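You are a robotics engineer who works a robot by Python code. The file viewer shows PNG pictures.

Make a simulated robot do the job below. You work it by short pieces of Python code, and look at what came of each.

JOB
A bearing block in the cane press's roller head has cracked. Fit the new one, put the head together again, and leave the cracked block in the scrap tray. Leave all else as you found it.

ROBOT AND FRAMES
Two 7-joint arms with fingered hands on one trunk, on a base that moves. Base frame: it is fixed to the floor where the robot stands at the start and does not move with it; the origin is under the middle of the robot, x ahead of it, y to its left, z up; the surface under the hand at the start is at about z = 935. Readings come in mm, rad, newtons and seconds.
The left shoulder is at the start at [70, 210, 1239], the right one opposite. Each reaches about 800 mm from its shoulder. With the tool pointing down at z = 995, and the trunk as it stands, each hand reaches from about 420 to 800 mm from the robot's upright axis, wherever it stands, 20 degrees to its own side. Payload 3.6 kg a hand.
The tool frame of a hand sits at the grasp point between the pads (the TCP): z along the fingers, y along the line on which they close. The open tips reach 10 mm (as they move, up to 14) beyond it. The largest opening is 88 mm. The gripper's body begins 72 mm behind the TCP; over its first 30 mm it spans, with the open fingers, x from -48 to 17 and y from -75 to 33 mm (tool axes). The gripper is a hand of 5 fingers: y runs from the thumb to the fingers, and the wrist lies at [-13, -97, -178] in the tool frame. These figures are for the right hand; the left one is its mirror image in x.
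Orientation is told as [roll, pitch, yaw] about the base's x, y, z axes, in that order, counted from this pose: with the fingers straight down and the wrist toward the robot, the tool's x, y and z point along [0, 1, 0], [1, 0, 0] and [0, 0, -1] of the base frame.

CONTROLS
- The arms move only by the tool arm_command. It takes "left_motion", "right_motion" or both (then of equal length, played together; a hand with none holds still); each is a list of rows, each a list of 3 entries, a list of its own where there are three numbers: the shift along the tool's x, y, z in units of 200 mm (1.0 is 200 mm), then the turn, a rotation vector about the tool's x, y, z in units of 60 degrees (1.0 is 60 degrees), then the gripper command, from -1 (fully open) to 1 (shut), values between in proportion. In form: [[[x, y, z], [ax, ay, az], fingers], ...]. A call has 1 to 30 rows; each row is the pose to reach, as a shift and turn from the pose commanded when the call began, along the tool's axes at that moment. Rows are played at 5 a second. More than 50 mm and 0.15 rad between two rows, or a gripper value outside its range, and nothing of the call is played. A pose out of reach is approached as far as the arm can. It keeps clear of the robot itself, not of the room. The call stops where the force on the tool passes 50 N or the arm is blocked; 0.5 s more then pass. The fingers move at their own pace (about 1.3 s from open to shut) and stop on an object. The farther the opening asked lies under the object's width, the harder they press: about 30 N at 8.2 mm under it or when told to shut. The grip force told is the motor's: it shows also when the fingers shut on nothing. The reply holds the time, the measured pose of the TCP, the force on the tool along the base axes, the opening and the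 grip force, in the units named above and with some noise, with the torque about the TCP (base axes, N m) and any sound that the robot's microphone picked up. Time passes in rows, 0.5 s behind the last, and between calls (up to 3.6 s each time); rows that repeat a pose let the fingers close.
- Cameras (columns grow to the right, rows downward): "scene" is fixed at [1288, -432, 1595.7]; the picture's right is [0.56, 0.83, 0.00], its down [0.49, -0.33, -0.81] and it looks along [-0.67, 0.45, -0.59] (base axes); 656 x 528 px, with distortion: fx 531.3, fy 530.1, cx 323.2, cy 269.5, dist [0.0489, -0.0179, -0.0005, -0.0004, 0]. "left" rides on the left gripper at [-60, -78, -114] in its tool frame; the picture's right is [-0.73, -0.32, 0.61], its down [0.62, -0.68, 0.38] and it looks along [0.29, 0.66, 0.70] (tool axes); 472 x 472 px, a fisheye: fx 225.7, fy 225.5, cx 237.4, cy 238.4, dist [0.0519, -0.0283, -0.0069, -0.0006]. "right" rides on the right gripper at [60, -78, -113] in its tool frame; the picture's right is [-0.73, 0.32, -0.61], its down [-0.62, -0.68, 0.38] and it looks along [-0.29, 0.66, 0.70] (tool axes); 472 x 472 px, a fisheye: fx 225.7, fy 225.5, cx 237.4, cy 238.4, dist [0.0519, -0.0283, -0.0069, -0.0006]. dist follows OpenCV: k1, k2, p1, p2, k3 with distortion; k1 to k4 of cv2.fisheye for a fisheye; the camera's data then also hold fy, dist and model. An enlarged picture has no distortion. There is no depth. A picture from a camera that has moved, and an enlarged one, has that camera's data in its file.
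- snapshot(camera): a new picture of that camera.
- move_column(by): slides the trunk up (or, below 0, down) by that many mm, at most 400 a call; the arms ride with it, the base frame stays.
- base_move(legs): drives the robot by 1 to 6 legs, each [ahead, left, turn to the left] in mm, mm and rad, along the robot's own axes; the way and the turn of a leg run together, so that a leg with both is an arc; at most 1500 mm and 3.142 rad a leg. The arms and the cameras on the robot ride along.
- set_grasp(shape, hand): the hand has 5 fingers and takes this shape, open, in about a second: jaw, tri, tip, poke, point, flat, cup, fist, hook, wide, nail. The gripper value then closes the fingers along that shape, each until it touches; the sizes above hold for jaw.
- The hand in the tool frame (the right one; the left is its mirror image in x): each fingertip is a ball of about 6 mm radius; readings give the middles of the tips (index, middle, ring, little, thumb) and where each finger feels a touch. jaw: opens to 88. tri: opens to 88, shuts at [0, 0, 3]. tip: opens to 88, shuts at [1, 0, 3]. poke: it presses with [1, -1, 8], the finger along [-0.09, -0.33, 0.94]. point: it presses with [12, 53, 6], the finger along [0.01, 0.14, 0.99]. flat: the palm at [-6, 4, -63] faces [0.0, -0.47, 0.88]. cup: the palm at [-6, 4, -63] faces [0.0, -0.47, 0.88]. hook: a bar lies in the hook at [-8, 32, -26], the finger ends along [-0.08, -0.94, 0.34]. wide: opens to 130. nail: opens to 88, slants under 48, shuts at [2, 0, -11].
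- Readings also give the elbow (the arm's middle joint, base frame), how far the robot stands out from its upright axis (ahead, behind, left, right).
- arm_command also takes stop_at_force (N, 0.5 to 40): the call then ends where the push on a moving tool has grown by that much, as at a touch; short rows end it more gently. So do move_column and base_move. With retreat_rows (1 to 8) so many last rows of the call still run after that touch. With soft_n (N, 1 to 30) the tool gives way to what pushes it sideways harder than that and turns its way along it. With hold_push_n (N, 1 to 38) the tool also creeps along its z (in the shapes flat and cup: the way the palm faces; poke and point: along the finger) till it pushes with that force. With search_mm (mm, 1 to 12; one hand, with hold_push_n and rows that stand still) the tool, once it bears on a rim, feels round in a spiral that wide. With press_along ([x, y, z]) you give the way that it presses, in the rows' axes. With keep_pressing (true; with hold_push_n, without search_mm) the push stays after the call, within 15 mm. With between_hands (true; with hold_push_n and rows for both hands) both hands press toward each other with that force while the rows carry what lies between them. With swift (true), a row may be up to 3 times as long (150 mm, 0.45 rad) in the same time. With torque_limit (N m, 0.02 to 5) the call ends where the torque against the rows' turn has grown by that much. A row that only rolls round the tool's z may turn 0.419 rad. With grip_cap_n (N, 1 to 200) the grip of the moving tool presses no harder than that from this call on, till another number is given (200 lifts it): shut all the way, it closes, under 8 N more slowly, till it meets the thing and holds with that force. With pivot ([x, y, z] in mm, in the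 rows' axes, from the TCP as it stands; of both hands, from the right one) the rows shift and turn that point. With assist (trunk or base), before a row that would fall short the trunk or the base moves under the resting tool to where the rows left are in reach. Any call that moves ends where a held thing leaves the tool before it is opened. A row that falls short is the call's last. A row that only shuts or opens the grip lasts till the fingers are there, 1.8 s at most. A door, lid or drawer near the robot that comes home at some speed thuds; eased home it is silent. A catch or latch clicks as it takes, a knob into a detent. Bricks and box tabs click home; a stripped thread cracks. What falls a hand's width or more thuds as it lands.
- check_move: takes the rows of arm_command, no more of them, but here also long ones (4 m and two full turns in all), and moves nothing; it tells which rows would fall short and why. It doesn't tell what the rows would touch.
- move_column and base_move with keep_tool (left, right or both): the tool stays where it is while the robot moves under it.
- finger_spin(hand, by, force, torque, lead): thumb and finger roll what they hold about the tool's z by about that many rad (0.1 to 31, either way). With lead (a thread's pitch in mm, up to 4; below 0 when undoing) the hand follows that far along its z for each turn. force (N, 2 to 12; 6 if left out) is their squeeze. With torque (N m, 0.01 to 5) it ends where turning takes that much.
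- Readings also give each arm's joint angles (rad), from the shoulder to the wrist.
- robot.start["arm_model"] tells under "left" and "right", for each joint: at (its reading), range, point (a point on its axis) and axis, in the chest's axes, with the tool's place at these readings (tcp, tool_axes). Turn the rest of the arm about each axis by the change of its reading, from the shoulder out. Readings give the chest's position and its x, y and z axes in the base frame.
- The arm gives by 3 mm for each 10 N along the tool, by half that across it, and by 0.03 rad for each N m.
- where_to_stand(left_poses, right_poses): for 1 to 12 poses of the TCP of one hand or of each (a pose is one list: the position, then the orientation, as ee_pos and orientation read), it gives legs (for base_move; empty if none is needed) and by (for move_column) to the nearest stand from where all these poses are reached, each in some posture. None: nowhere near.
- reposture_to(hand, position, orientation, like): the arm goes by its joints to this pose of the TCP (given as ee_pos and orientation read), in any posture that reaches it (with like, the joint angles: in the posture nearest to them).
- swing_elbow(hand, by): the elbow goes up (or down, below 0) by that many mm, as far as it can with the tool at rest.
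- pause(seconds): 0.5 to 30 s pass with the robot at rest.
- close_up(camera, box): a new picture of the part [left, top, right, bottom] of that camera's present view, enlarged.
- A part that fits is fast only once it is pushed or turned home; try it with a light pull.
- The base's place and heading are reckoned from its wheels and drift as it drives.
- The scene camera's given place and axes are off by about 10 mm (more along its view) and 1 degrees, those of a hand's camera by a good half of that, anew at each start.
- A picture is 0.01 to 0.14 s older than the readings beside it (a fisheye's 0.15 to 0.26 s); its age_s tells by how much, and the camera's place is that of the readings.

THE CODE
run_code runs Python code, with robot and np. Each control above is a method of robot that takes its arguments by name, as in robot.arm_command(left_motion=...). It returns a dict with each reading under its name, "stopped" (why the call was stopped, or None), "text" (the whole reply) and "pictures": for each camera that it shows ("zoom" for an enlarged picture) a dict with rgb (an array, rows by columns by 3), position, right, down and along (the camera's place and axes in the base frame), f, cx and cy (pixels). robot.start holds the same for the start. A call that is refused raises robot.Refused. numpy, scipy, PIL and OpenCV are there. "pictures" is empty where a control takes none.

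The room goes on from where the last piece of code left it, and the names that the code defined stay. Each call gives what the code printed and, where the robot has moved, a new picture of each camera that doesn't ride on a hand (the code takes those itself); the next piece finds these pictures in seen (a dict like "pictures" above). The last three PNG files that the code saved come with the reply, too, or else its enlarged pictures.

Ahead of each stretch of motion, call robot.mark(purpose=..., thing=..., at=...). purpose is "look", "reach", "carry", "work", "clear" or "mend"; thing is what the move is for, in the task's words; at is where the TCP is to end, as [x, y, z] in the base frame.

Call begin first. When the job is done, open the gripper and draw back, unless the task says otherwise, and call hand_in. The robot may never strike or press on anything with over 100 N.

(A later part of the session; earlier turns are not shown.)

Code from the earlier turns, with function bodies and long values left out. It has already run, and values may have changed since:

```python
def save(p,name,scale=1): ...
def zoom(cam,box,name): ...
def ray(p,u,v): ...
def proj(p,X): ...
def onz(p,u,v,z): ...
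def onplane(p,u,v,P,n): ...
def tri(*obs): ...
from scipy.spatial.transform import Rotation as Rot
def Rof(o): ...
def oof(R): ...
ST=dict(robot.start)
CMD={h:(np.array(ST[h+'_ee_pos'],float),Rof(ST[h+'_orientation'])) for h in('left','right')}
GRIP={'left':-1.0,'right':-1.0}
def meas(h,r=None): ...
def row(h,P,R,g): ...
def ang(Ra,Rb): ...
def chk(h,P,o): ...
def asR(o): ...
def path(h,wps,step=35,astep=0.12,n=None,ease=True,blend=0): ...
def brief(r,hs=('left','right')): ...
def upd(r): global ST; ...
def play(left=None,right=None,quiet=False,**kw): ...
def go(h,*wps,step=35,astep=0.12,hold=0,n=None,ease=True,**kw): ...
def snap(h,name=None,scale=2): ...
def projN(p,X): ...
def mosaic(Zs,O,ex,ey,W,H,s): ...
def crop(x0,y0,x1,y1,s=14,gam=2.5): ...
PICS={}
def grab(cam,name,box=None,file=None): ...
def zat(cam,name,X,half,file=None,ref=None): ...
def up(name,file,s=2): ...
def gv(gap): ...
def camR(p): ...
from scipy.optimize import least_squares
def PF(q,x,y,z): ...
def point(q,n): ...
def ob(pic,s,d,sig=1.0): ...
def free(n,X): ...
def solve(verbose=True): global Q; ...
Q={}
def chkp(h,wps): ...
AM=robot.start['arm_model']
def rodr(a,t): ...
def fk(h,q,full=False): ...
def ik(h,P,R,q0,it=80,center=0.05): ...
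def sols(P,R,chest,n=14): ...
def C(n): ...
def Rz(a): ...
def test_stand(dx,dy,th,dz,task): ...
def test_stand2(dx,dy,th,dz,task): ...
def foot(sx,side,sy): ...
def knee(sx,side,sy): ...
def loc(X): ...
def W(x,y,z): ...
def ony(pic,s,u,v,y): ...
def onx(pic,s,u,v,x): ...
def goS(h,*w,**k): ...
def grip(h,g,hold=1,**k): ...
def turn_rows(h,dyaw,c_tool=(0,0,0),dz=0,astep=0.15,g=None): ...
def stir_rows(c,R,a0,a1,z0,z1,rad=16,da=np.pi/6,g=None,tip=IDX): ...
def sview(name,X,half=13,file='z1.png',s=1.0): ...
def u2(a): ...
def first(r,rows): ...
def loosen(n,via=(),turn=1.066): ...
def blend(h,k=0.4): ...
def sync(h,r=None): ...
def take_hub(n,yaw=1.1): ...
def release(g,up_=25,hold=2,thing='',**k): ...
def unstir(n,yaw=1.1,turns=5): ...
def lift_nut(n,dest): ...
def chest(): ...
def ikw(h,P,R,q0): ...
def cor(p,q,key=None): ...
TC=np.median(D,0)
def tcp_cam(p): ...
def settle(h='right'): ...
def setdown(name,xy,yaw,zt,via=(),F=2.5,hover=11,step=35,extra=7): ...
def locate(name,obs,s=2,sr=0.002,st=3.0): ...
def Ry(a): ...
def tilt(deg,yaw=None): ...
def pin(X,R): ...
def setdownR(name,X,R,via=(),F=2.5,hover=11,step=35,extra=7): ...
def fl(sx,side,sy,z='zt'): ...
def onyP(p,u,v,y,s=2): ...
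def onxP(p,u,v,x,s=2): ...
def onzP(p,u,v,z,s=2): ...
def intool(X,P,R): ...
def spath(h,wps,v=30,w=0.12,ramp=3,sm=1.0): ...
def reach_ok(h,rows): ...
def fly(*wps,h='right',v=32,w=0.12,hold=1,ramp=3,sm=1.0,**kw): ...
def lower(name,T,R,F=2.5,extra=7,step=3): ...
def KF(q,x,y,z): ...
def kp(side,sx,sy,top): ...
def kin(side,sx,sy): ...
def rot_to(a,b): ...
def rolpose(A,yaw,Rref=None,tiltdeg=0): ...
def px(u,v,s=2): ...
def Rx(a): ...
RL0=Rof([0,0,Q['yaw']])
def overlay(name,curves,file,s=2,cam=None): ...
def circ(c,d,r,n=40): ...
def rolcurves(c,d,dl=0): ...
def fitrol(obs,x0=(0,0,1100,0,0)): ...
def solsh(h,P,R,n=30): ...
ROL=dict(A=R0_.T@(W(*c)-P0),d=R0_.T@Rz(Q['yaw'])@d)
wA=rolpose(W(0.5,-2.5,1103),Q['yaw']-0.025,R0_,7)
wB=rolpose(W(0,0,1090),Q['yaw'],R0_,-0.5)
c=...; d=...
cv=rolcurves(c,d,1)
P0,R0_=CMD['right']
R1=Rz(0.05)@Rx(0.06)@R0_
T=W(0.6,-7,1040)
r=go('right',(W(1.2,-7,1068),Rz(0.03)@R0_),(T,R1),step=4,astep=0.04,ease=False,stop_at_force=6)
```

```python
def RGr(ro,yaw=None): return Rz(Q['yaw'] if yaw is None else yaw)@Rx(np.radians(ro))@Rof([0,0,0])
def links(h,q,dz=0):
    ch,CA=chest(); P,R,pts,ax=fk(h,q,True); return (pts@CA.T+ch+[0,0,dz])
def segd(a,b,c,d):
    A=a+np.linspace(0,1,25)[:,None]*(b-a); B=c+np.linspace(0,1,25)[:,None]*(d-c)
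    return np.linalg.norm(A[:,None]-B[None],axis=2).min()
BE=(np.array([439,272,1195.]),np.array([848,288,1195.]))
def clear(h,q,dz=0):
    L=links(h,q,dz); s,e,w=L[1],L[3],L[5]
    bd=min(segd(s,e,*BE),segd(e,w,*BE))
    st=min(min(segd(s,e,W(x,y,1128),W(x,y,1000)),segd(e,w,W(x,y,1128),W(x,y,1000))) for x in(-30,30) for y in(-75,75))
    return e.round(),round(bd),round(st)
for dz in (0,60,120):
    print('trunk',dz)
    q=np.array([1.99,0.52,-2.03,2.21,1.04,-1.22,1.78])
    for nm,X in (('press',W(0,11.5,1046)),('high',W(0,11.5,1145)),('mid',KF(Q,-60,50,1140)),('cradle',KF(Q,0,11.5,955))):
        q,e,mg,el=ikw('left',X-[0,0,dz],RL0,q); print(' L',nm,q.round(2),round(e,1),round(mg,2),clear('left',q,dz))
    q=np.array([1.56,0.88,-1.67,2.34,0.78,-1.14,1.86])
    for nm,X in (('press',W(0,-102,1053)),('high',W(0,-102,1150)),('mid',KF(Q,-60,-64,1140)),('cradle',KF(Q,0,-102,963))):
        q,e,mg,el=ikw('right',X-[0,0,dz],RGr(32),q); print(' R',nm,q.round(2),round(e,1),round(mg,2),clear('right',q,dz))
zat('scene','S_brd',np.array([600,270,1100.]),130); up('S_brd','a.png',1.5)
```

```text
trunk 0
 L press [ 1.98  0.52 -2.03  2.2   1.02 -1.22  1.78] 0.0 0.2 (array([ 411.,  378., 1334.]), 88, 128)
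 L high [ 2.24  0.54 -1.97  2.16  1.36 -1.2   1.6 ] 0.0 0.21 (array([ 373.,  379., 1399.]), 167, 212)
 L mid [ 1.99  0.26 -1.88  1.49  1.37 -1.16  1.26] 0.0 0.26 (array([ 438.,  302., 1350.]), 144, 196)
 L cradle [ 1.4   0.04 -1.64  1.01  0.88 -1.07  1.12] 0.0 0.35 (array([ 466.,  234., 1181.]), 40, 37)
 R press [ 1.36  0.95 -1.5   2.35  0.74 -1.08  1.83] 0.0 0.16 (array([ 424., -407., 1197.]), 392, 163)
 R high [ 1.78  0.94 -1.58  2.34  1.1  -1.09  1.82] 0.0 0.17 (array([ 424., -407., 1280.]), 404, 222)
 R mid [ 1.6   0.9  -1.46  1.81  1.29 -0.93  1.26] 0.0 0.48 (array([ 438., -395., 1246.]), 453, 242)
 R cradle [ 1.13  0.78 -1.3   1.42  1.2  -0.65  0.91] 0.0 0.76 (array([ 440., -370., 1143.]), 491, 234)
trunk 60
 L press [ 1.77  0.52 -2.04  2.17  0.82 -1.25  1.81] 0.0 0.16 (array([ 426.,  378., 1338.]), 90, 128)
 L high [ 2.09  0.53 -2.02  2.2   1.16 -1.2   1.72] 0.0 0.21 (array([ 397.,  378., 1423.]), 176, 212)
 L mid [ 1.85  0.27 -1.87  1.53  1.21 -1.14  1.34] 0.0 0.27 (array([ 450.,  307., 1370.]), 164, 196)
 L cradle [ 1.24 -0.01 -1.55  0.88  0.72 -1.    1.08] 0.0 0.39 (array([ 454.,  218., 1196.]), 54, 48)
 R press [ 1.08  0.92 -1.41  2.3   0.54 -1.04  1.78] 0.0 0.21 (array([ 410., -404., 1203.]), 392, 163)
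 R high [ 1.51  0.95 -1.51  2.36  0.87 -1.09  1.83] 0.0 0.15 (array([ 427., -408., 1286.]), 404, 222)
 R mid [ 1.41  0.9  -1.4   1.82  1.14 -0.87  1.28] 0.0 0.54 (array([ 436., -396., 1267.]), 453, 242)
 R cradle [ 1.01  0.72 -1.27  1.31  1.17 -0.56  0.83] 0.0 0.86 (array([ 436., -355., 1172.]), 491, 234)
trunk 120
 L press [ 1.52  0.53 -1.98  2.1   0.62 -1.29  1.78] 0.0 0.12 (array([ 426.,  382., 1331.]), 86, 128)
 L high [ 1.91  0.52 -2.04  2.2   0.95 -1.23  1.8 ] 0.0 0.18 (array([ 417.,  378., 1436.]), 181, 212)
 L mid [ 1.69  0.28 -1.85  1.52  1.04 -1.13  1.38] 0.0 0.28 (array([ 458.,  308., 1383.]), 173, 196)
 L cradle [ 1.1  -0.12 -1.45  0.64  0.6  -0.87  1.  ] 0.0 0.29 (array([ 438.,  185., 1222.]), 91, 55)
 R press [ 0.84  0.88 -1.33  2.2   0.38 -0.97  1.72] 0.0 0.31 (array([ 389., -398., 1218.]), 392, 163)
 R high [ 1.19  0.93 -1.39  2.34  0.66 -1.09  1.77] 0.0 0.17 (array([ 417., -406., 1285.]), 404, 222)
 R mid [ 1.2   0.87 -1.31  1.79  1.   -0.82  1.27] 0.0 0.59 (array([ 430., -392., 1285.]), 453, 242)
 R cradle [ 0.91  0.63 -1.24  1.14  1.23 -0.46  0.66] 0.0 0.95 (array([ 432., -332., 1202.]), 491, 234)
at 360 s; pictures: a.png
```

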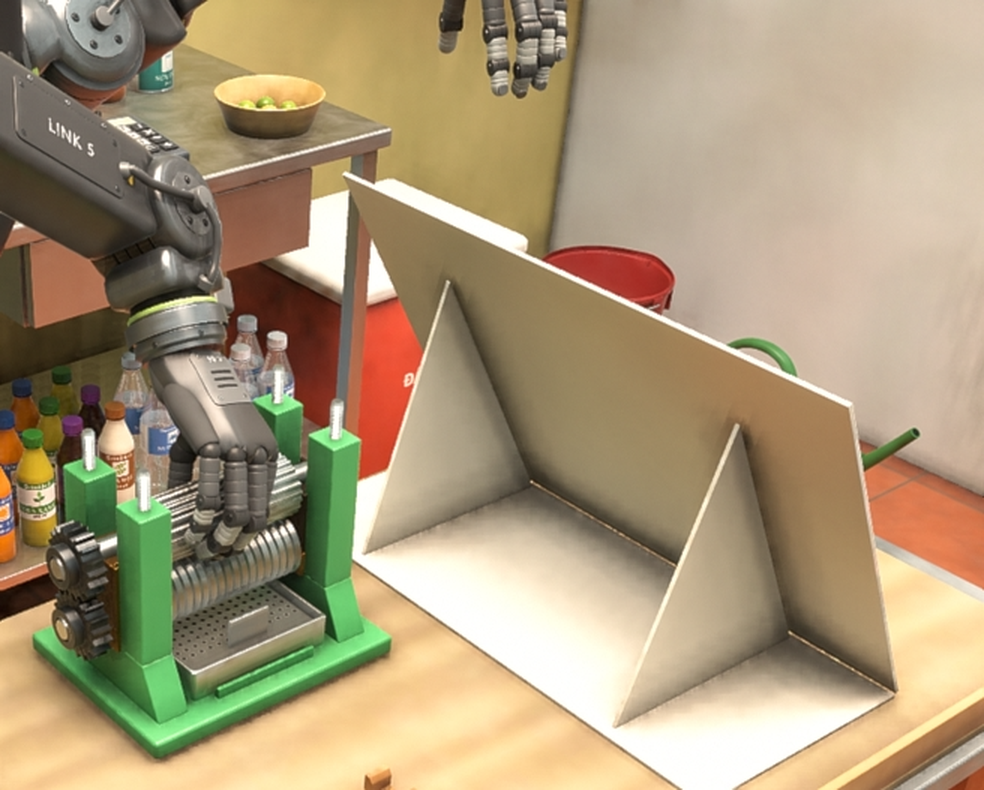

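```python
def family(h,P,R,q0,dz=0,n=14,st=0.12):
    lo_,hi_=np.array(AM[h]['range']).T; ch,CA=chest(); Pc=CA.T@(np.array(P,float)-[0,0,dz]-ch); Rc=CA.T@R
    q,e,mg,_=ik(h,Pc,Rc,q0); out=[q]
    for sg in (1,-1):
        qq=q.copy(); prev=None
        for k in range(n):
            p,r,pts,axs=fk(h,qq,True); J=np.vstack([np.cross(axs,p-pts).T/300,axs.T]); v=np.linalg.svd(J)[2][-1]
            v=v*(sg*np.sign(v[2]) if prev is None else np.sign(v@prev)); prev=v
            qq,e,mg,_=ik(h,Pc,Rc,qq+2*st*v,it=20,center=0)
            if e>1 or mg<0.02: break
            out=(out+[qq]) if sg>0 else ([qq]+out)
    return out
def RLp(pitch,yaw=None): return Rz(Q['yaw'] if yaw is None else yaw)@Ry(np.radians(pitch))@Rof([0,0,0])
print(RLp(10)@[0,0,1])
for pitch in (0,10):
  for dz in (0,100):
    print('pitch',pitch,'trunk',dz)
    for q in family('left',KF(Q,0,11.5,955),RLp(pitch),[1.4,0.04,-1.64,1.01,0.88,-1.07,1.12],dz)[::2]:
        c_=clear('left',q,dz)
        if c_[0][2]>1170: print('  ',q.round(2),c_)
print(links('right',ST['right_joint angles']).round())
```

```text
[-0.17 -0.01 -0.98]
pitch 0 trunk 0
   [ 1.81 -0.2  -2.54  1.01  1.67 -0.59  1.32] (array([ 464.,  174., 1283.]), 123, 60)
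   [ 1.7  -0.08 -2.25  1.01  1.38 -0.76  1.31] (array([ 470.,  205., 1256.]), 88, 62)
   [ 1.55  0.   -1.94  1.01  1.11 -0.93  1.23] (array([ 471.,  226., 1220.]), 53, 62)
   [ 1.39  0.04 -1.62  1.01  0.86 -1.08  1.11] (array([ 465.,  235., 1178.]), 40, 35)
pitch 0 trunk 100
   [ 1.48 -0.21 -2.46  0.74  1.43 -0.59  1.31] (array([ 462.,  168., 1286.]), 138, 60)
   [ 1.38 -0.13 -2.13  0.74  1.14 -0.72  1.25] (array([ 461.,  187., 1264.]), 110, 60)
   [ 1.26 -0.08 -1.79  0.74  0.87 -0.84  1.15] (array([ 454.,  198., 1237.]), 86, 59)
   [ 1.13 -0.07 -1.45  0.74  0.61 -0.93  1.01] (array([ 443.,  198., 1209.]), 75, 56)
   [ 1.   -0.11 -1.11  0.74  0.34 -0.99  0.86] (array([ 429.,  188., 1184.]), 85, 52)
pitch 10 trunk 0
   [ 1.72 -0.24 -2.52  0.74  2.09 -0.75  0.85] (array([ 464.,  162., 1257.]), 118, 80)
   [ 1.64 -0.16 -2.24  0.74  1.75 -0.86  0.91] (array([ 468.,  181., 1240.]), 97, 81)
   [ 1.54 -0.1  -1.93  0.74  1.43 -0.99  0.91] (array([ 469.,  195., 1215.]), 77, 70)
   [ 1.41 -0.07 -1.61  0.74  1.12 -1.11  0.87] (array([ 467.,  200., 1188.]), 70, 50)
pitch 10 trunk 100
   [ 1.2  -0.32 -1.37  0.19  0.91 -0.88  0.61] (array([ 438.,  124., 1239.]), 151, 67)
[[ 197. -128. 1237.]
 [ 204. -196. 1237.]
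 [ 282. -186. 1284.]
 [ 469. -138. 1382.]
 [ 484.  -53. 1336.]
 [ 463.  105. 1219.]
 [ 497.   98. 1176.]]
at 360 s; pictures: none, as the robot has not moved
```

```python
def chk2(left=None,right=None):
    S={h:s for h,s in(('left',left),('right',right)) if s is not None}; n=max(len(s) for s in S.values())
    idx=np.unique(np.linspace(0,n-1,min(30,n)).round().astype(int))
    return robot.check_move(**{h+'_motion':[row(h,*s[min(i,len(s)-1)]) for i in idx] for h,s in S.items()})['text'].split('\n')[0]
P0,R0_=CMD['right']; RG=RGr(32)
GRIP_old=GRIP['right']; GRIP['right']=gv(66)
rr=spath('right',[(P0+[0,0,45],RGr(-10)),(W(0,-8,1150),RGr(0)),(W(0,-70,1175),RGr(16)),(W(0,-135,1135),RG)],v=30); GRIP['right']=GRIP_old
ll=spath('left',[(np.array([500,250,1290.]),Rof([0,0,-0.1])),(W(0,11.5,1215),RL0)],v=30)
print(len(rr),len(ll),chk2(right=rr))
ll2=[(CMD['left'][0],CMD['left'][1],-1)]*8+ll
print(chk2(ll2,rr))
ql=np.array(ST['left_joint angles']); qt,e,mg,_=ikw('left',W(0,11.5,1215),RL0,[2.24,0.54,-1.97,2.16,1.36,-1.2,1.6]); print(qt.round(2),e,mg)
ch,CA=chest()
for t in np.linspace(0,1,9):
    q=ql+(qt-ql)*t; P,R=fk('left',q); print((ch+CA@P).round(),oof(CA@R).round(2),clear('left',q))
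```

```text
12 14 every row is in reach
every row is in reach
[ 2.39  0.54 -1.92  2.06  1.58 -1.23  1.44] 7.302781799766665e-08 0.17974225739864358
[ 450.  388. 1270.] [ 0.  -0.  -0.3] (array([ 107.,  512., 1328.]), 283, 387)
[ 467.  376. 1248.] [-0.2  -0.05 -0.21] (array([ 127.,  526., 1280.]), 283, 387)
[ 492.  342. 1234.] [-0.37 -0.05 -0.18] (array([ 166.,  531., 1247.]), 257, 387)
[ 517.  291. 1229.] [-0.48 -0.02 -0.19] (array([ 215.,  527., 1233.]), 222, 357)
[ 534.  231. 1229.] [-0.51  0.03 -0.22] (array([ 267.,  513., 1242.]), 192, 318)
[ 542.  173. 1230.] [-0.46  0.08 -0.23] (array([ 313.,  490., 1272.]), 175, 291)
[ 545.  127. 1225.] [-0.35  0.11 -0.2 ] (array([ 344.,  459., 1318.]), 176, 278)
[ 550.  102. 1218.] [-0.18  0.09 -0.1 ] (array([ 356.,  421., 1374.]), 193, 276)
[ 563.  103. 1215.] [0.   0.   0.04] (array([ 346.,  377., 1430.]), 220, 278)
at 360 s; pictures: scene
```

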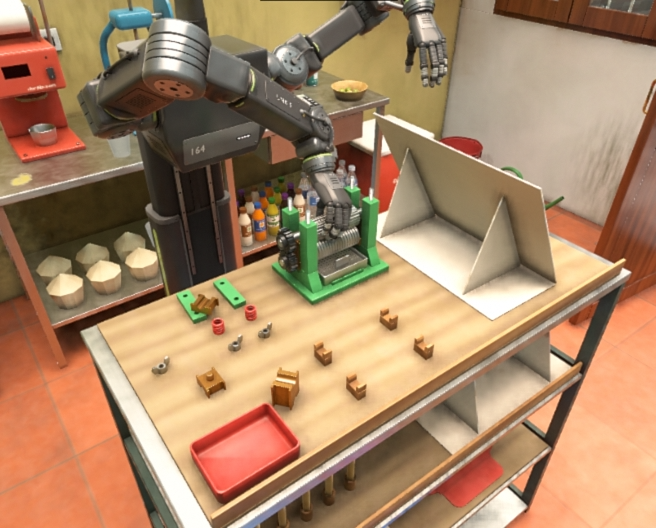

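```python
full_r=[rr[3],rr[6],rr[9],rr[-1],rr[-1],rr[-1],(W(0,-102,1053),RG,0),(W(0,-102,1100),RG,0),(W(0,-102,1150),RG,0),(W(100,-102,1150),RG,0),(KF(Q,0,-102,1100),RG,0),(KF(Q,0,-102,1030),RG,0),(KF(Q,0,-102,963),RG,0)]
full_l=[ll2[0],ll2[0],ll[3],ll[6],ll[9],ll[-1],(W(0,11.5,1046),RL0,0),(W(0,11.5,1093),RL0,0),(W(0,11.5,1143),RL0,0),(W(100,11.5,1143),RLp(3),0),(KF(Q,0,11.5,1093),RLp(6),0),(KF(Q,0,11.5,1023),RLp(6),0),(KF(Q,0,11.5,956),RLp(6),0)]
t=chk2(full_l,full_r); print(t)
robot.mark(purpose='mend',thing='upper roller',at=rr[-1][0].tolist())
r=grip('right',gv(66),hold=3); print(r['right_fingertips'])
if 'every row' in t:
    r=play(left=ll2+ll2[-1:],right=rr)
    print(r['text'])
    r=upd(robot.set_grasp(shape='tip',hand='right')); GRIP['right']=-1; print(r['right_fingertips'])
    grab('left','L9_f'); up('L9_f','a.png',2); grab('right','R74_f'); up('R74_f','b.png',2)
    zat('scene','S_g8',W(0,-100,1045),26); up('S_g8','c.png',1.5)
```

```text
left hand would fall short: row 7, 10, 11, 12, 13 (row 7: joint 1, 2 at its end (1 is at the shoulder); short by 54.0 mm and 0.0 rad; the last pose is in reach with the trunk moved by -50.0 mm; with assist the robot looks for a place from which the rows are in reach)
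t=362.4 stopped=None
 right pos [563.6, 84.2, 1043.7] ori [-0.31, 0.02, 0.216] F [-0.5, 0.7, 0.5] T [0.0, 0.01, -0.01] gap 68.5 gf 0.1
 left_mean force: [-0.1, 0.07, -0.12]
 right_mean force: [0.43, -0.09, -1.82]
 right joints allow a turn about the tool's z of: [0.524, -2.269]
[[4.3, 38.3, 4.5], [-9.9, 38.6, 4.3], [-23.1, 39.0, 0.6], [-34.7, 36.2, -11.3], [0.2, -40.8, 2.6]]
at 362 s; pictures: scene
```

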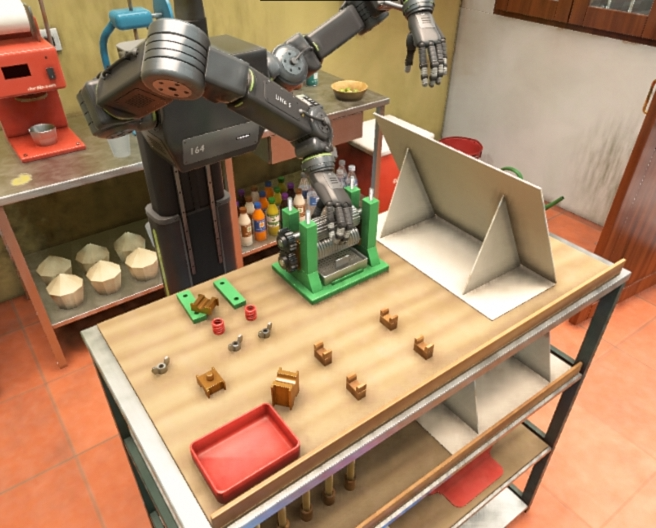

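```python
robot.mark(purpose='reach',thing='upper gear',at=rr[-1][0].tolist())
r=play(right=rr); assert not r['stopped']
r=upd(robot.set_grasp(shape='tip',hand='right')); GRIP['right']=-1; print(r['right_fingertips'],r['right_joint angles'])
TL=W(0,15,1272)
ql=np.array(ST['left_joint angles']); qt,e,mg,_=ikw('left',TL,RL0,[2.39,0.54,-1.92,2.06,1.58,-1.23,1.44]); print(qt.round(2),e,mg)
ch,CA=chest()
for t in np.linspace(0,1,9):
    q=ql+(qt-ql)*t; P,R=fk('left',q); print((ch+CA@P).round(),oof(CA@R).round(2),clear('left',q))
grab('right','R74_f'); up('R74_f','b.png',2)
zat('scene','S_g8',W(0,-100,1045),26); up('S_g8','c.png',1.5)
up('S_gear0','a.png',1.5)
```

```text
t=365.3 stopped=None
 right pos [567.1, -46.6, 1131.3] ori [0.575, -0.007, 0.027] F [0.2, 1.0, -0.8] T [-0.01, 0.0, 0.0] gap 68.5 gf 0.1
 right joints allow a turn about the tool's z of: [2.443, -0.698]
[[0.0, 47.1, 3.7], [-7.2, -2.6, -38.4], [-21.6, -5.6, -41.7], [-31.1, -7.5, -47.1], [-0.2, -49.5, 0.6]] [2.169, 1.03, -2.089, 2.391, 1.047, -0.81, 1.894]
[ 2.47  0.54 -1.9   1.94  1.72 -1.28  1.3 ] 3.3812620023913544e-08 0.13587291199343876
[ 447.  388. 1272.] [ 0.  -0.  -0.3] (array([ 104.,  511., 1331.]), 287, 391)
[ 464.  377. 1256.] [-0.21 -0.06 -0.22] (array([ 124.,  525., 1283.]), 287, 391)
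[ 489.  345. 1248.] [-0.38 -0.07 -0.2 ] (array([ 163.,  530., 1251.]), 270, 391)
[ 514.  296. 1249.] [-0.49 -0.05 -0.22] (array([ 213.,  526., 1239.]), 239, 376)
[ 532.  238. 1256.] [-0.52 -0.   -0.26] (array([ 264.,  512., 1252.]), 213, 344)
[ 541.  181. 1263.] [-0.47  0.05 -0.27] (array([ 308.,  488., 1286.]), 200, 323)
[ 545.  134. 1266.] [-0.36  0.1  -0.23] (array([ 335.,  456., 1336.]), 205, 316)
[ 550.  108. 1266.] [-0.19  0.09 -0.13] (array([ 341.,  417., 1394.]), 228, 321)
[ 563.  106. 1272.] [-0.   -0.    0.04] (array([ 325.,  372., 1451.]), 248, 332)
at 366 s; pictures: scene, b.png, c.png, a.png
```

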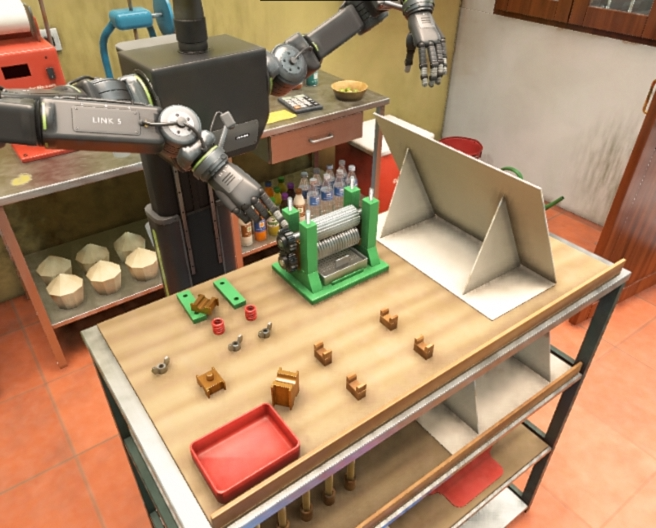

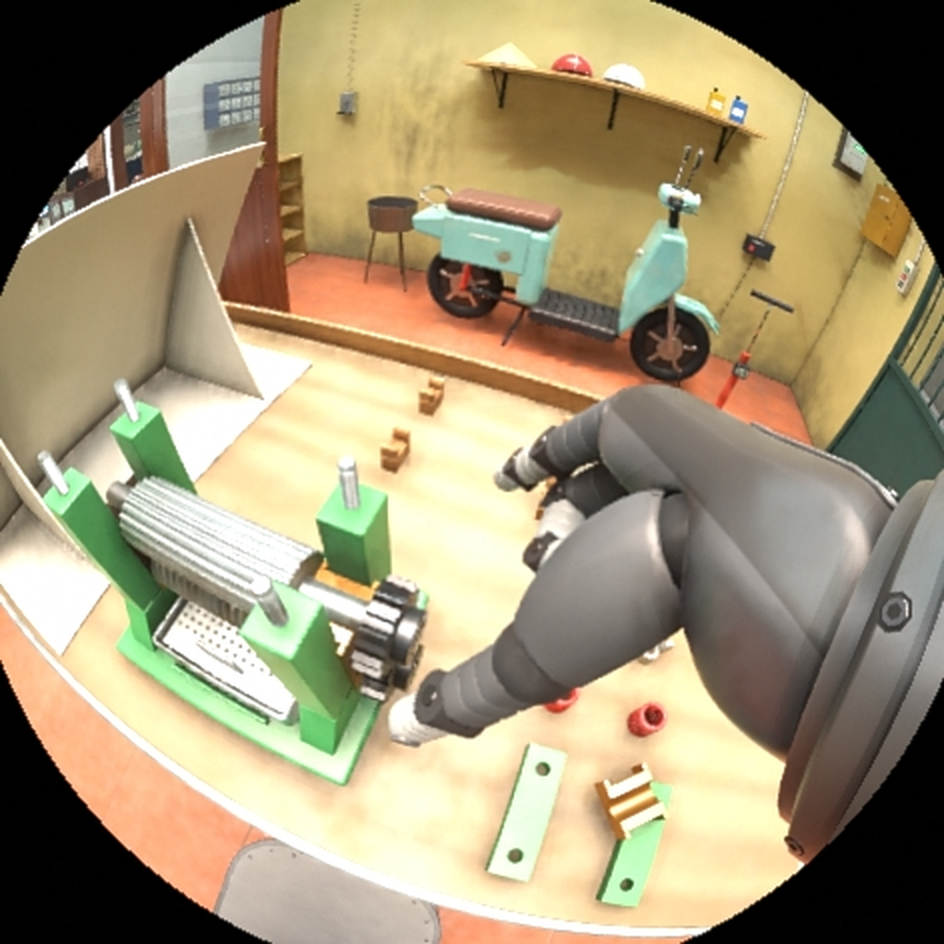

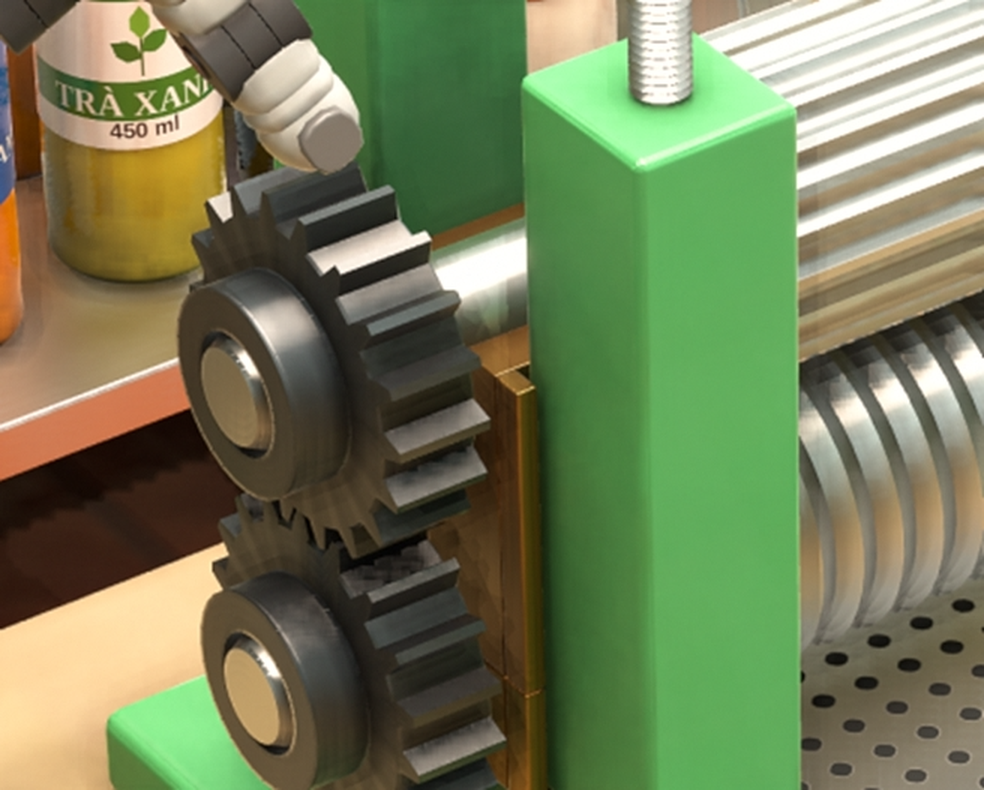

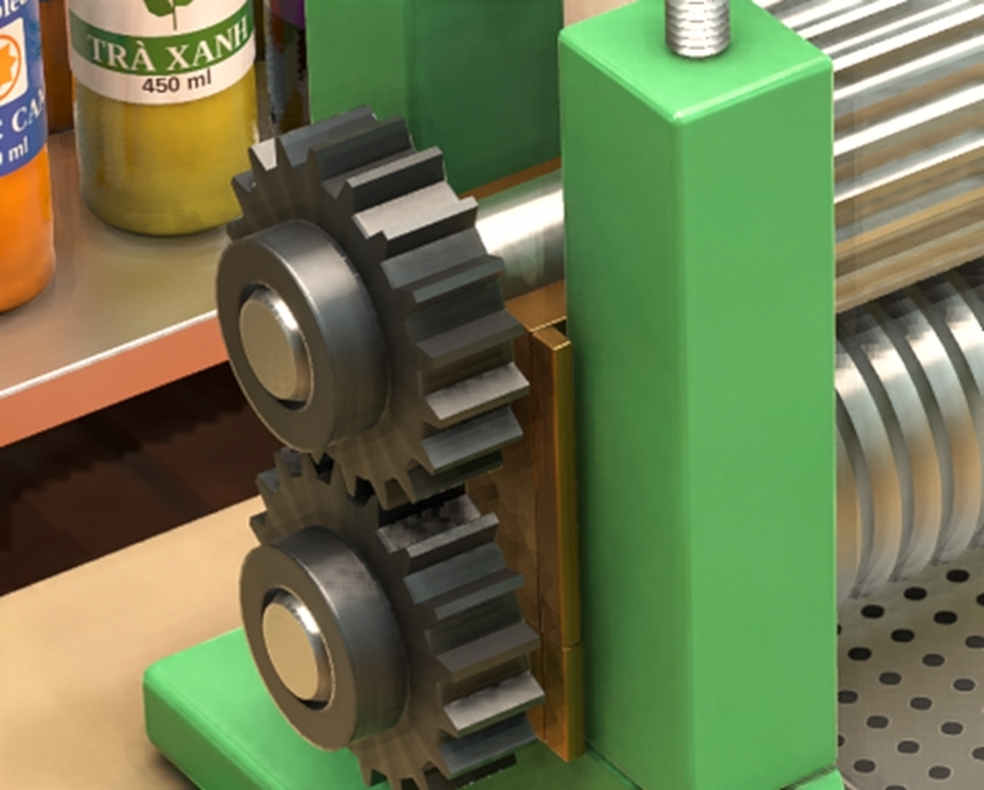

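```python
robot.mark(purpose='reach',thing='upper roller',at=TL.tolist())
r=upd(robot.reposture_to(hand='left',position=TL.tolist(),orientation=[0,0,float(Q['yaw'])],like=qt.tolist())); print(r['text'])
CMD['left']=(TL.copy(),RL0.copy()); blend('left')
full_r=[(CMD['right'][0],RG,0),(W(0,-102,1053),RG,0),(W(0,-102,1100),RG,0),(W(0,-102,1150),RG,0),(W(100,-102,1150),RG,0),(KF(Q,0,-102,1100),RG,0),(KF(Q,0,-102,1030),RG,0),(KF(Q,0,-102,963),RG,0)]
full_l=[(W(0,11.5,1150),RL0,0),(W(0,11.5,1046),RL0,0),(W(0,11.5,1093),RL0,0),(W(0,11.5,1143),RL0,0),(W(100,11.5,1143),RLp(3),0),(KF(Q,0,11.5,1093),RLp(6),0),(KF(Q,0,11.5,1023),RLp(6),0),(KF(Q,0,11.5,956),RLp(6),0)]
print(chk2(full_l,full_r))
grab('left','L9_f'); up('L9_f','a.png',2); zat('left','L9_p',W(0,0,1080),70); up('L9_p','b.png',2); zat('right','R74_g',W(0,-90,1075),60); up('R74_g','c.png',2)
```

```text
t: 370.5
left_ee_pos: [562.8, 106.5, 1272.2]
left_orientation: [0.0, 0.004, 0.031]
left_force: [-0.3, -0.6, 0.5]
left_ft_torque: [0.01, -0.02, -0.01]
left_finger_gap: 87.7
left_gripper_force: 0.0
left_shape: jaw
left_fingertips: [[-5.3, 49.4, 2.1], [9.3, 49.3, 3.5], [23.3, 50.6, -0.1], [35.7, 48.1, -16.0], [-0.3, -50.2, 0.1]]
left_joint angles: [2.546, 0.524, -1.97, 1.95, 1.773, -1.222, 1.281]
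left_elbow: [314.8, 367.3, 1463.8]
right_ee_pos: [567.1, -46.8, 1131.7]
right_orientation: [0.572, -0.005, 0.027]
right_force: [0.5, -0.1, -0.6]
right_ft_torque: [0.02, 0.01, 0.0]
right_finger_gap: 82.9
right_gripper_force: 0.1
right_shape: tip
right_fingertips: [[0.4, 49.5, 1.5], [-7.6, -2.8, -39.6], [-22.0, -5.8, -45.7], [-31.1, -6.7, -52.5], [-0.2, -49.5, 0.6]]
right_joint angles: [2.187, 1.026, -2.105, 2.391, 1.047, -0.805, 1.901]
right_elbow: [379.2, -430.8, 1326.9]
trunk travel left (down, up): [-774.0, 166.0]
robot x, y, heading: [109.2, 7.0, 0.097]
stands out: [523.0, 267.0, 409.0, 530.0]
chest position: [115.0, 6.3, 1237.7]
chest axes: [[0.9953, 0.0964, -0.0023], [-0.0964, 0.9953, 0.0005], [0.0024, -0.0003, 1.0]]
every row is in reach
at 371 s; pictures: scene, a.png, b.png, c.png
```

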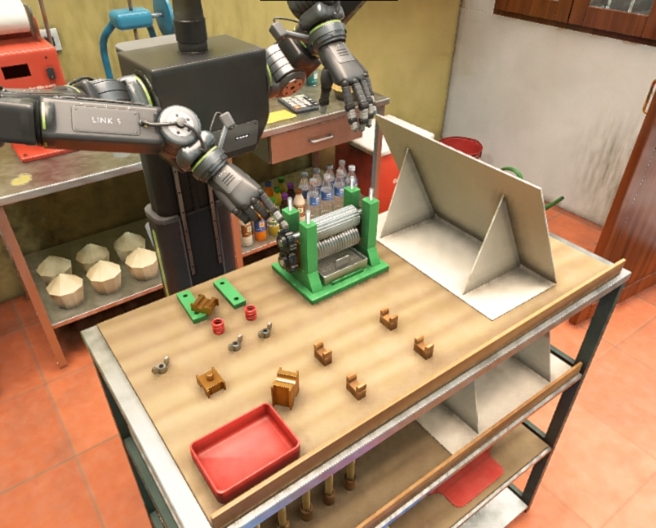

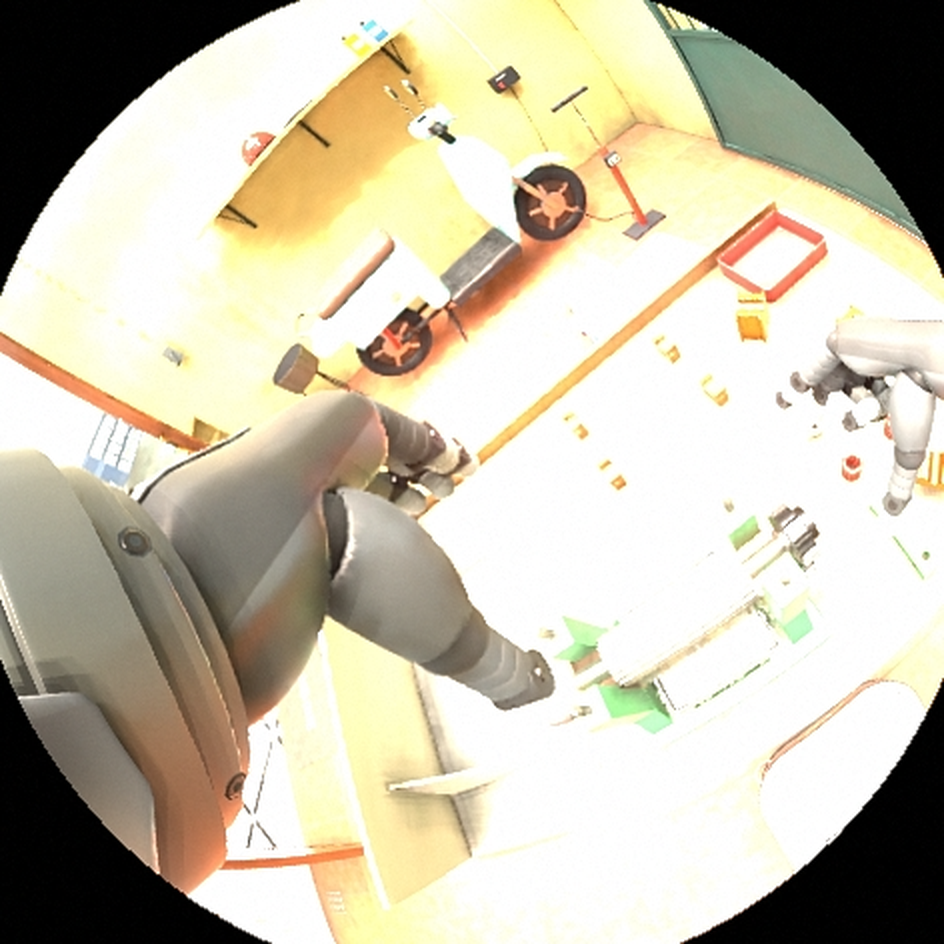

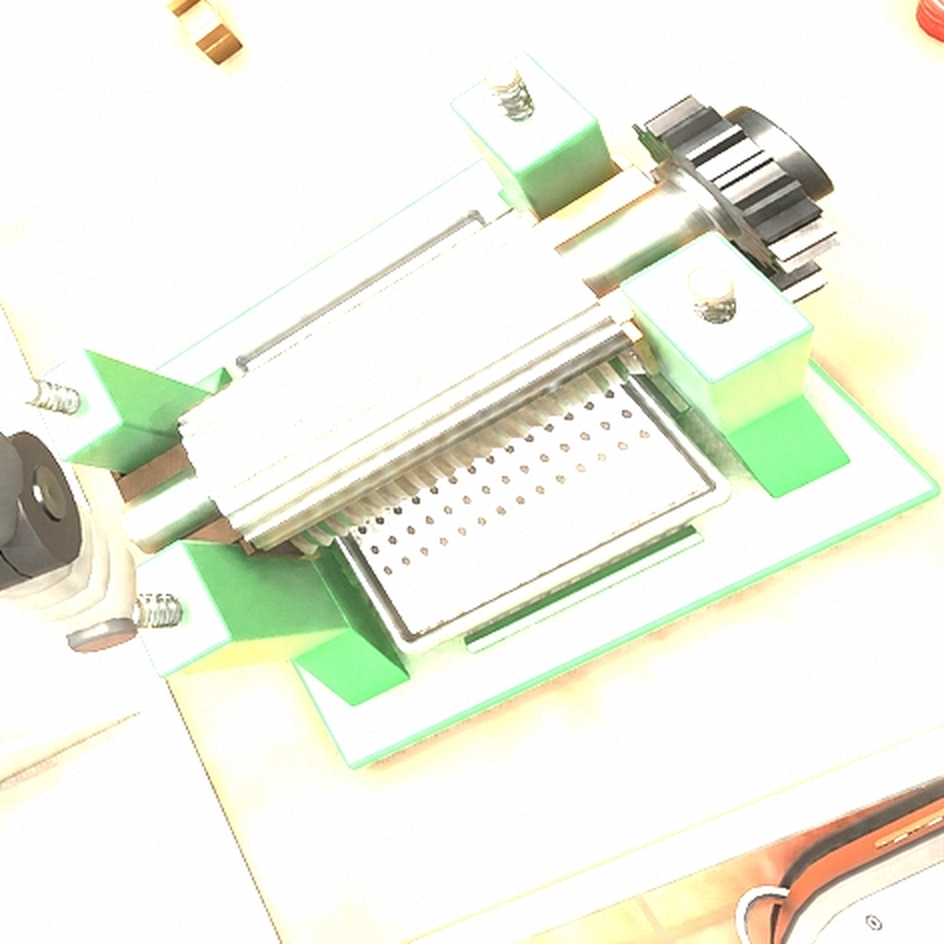

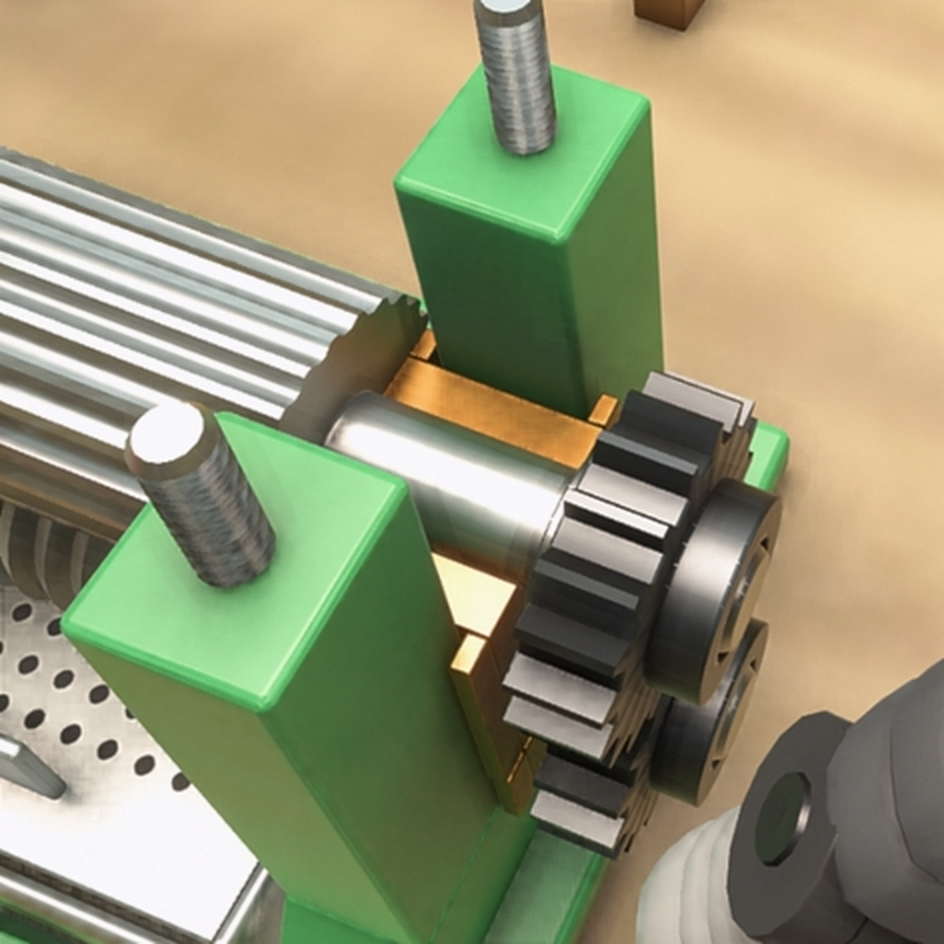

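```python
def locW(name,obs,s=2,sr=0.003,st=3.0,cam=None):
    """obs: list of (world point,(u,v)); gives the camera corrected onto the model and the shift"""
    p=cam or cor(PICS[name],Q); c0=np.mean([X for X,_ in obs],axis=0); Pc=p['position']
    def mod(x):
        o=dict(p); A=Rot.from_rotvec(x[3:]*sr).as_matrix(); o['position']=Pc+x[:3]*st
        for k in('right','down','along'): o[k]=A@p[k]
        return o,A
    def f(x):
        o,_=mod(x); return np.r_[np.concatenate([proj(o,X)-px(u,v,s) for X,(u,v) in obs]),x]
    so=least_squares(f,np.zeros(6)); o,A=mod(so.x)
    T=PICS[name]['tcp'][0] if 'tcp' in PICS[name] else c0
    sh=(o['position']+A@(T-Pc))-T
    print(name,'shift at tcp',sh.round(1),'rot',(so.x[3:]*sr*1000).round(1),'res',so.fun[:-6].round(1))
    return o,sh
ZP=1102.8
oR,sh=locW('R74_g',[(W(-42,-63.8,ZP),(63,625)),(W(-42,-86.4,ZP),(265,710)),(W(-16.6,-86.4,ZP),(408,483)),(W(-16.6,-63.8,ZP),(220,412)),(W(16.6,-63.8,ZP),(395,182)),(W(16.6,-86.4,ZP),(560,239)),(W(42,-86.4,ZP),(652,101)),(W(-30,-75.1,1128.6),(170,430))])
print(PICS['R74_g']['tcp'][0],tcp_cam(PICS['R74_g'])[0])
for uv in((567,488),(668,533)): print(onzP(oR,*uv,1084))
for uv in((505,688),(600,725),(503,717),(598,760)): print(onxP(oR,*uv,-23))
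oL,sh=locW('L9_p',[(W(-42,-63.8,ZP),(712,378)),(W(-42,-86.4,ZP),(812,327)),(W(-16.6,-86.4,ZP),(720,234)),(W(-16.6,-63.8,ZP),(622,287)),(W(16.6,-63.8,ZP),(513,168)),(W(16.6,-86.4,ZP),(598,122)),(W(42,-86.4,ZP),(528,56)),(W(42,-63.8,ZP),(450,104)),(W(-42,63.8,ZP),(232,638)),(W(-16.6,63.8,ZP),(187,541)),(W(16.6,63.8,ZP),(122,423)),(W(42,63.8,ZP),(88,350))])
```

```text
R74_g shift at tcp [1.2 2.4 1.6] rot [ 1.3 -3.5  1.2] res [-1.4  0.5 -0.7 -0.3  0.8 -2.1  2.4 -1.8 -0.4  1.1 -0.4  1.6 -0.5 -2.   0.2  2.4]
[ 567.1  -46.8 1131.7] [ 567.66  -48.23 1130.68]
[  -4.   -96.8 1084. ]
[  -4.8 -110.5 1084. ]
[ -23.   -97.3 1067.6]
[ -23.  -109.9 1067.9]
[ -23.   -95.6 1055.5]
[ -23.  -108.7 1053.3]
L9_p shift at tcp [0.9 0.8 5.3] rot [ 0.9 -0.7 -2. ] res [ 0.3  1.9  1.2  0.  -3.5 -1.8 -0.6 -1.5  2.8  3.5  1.1  0.6 -1.  -1.7  0.5 -0.5  0.7  0.5 -2.2 -1.1  1.4  0.8 -1.  -1. ]
at 371 s; pictures: none, as the robot has not moved
```

```python
def both(wl,wr,v=28,w=0.12,hold=1,ramp=3,sm=1.0,**kw):
    L=spath('left',wl,v,w,ramp,sm); R=spath('right',wr,v,w,ramp,sm); n=max(len(L),len(R))
    L=L+L[-1:]*(n-len(L)); R=R+R[-1:]*(n-len(R))
    t=chk2(L,R); assert 'every row' in t,t
    r=play(left=L+L[-1:]*hold,right=R+R[-1:]*hold,**kw); return r
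settle('right'); settle('left')
TLg=W(0,11.5,1048); TRg=W(0,-103.8,1056.5)
robot.mark(purpose='reach',thing='upper roller',at=TLg.tolist())
r=both([(W(0,11.5,1120),RL0,gv(70)),(TLg,RL0,gv(66))],[(W(0,-112,1085),RG,gv(66)),(TRg,RG,gv(64))],v=26,hold=1)
print(r['left_elbow'],r['right_elbow'],r['left_joint angles'],r['right_joint angles'])
print(loc(meas('left')[0]),loc(meas('right')[0]))
grab('right','R75_f'); up('R75_f','b.png',2); zat('right','R75_g',W(0,-100,1060),70); up('R75_g','a.png',2)
zat('scene','S_g9',W(0,-50,1080),50); up('S_g9','c.png',1.5)
```

```text
t=373.6 stopped=stopped in row 12 (left hand): the force on the tool passed its limit at 58 N (the readings are from after the stop); the commanded pose is now the measured one
 left pos [581.5, 27.2, 1111.4] ori [-0.427, 0.06, 0.251] F [3.7, 3.8, 1.0] T [-0.05, 0.05, -0.13] gap 66.7 gf 0.1
 right pos [567.1, -13.3, 1053.8] ori [0.565, 0.0, 0.033] F [-0.5, -0.8, 0.6] T [0.03, 0.0, -0.02] gap 64.4 gf 0.1
 left_touch: [None, None, None, None, [0.6, -43.9, 4.5]]
 left joints allow a turn about the tool's z of: [2.967, -1.92]
 right joints allow a turn about the tool's z of: [1.047, -4.712]
 stops so far: 1, the hardest at 58 N
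 stopped in row 12 (left hand): the force on the tool passed its limit at 58 N (the readings are from after the stop); the commanded pose is now the measured one
[393.1, 343.6, 1402.0] [427.1, -397.6, 1293.5] [2.206, 0.396, -2.098, 2.133, 1.152, -0.909, 2.26] [1.909, 0.881, -2.1, 2.367, 0.661, -0.84, 2.164]
[  16.   -64.8 1111.4] [   0.2 -104.8 1053.8]
at 374 s; hardest force stop 58 N; pictures: scene, b.png, a.png, c.png
```

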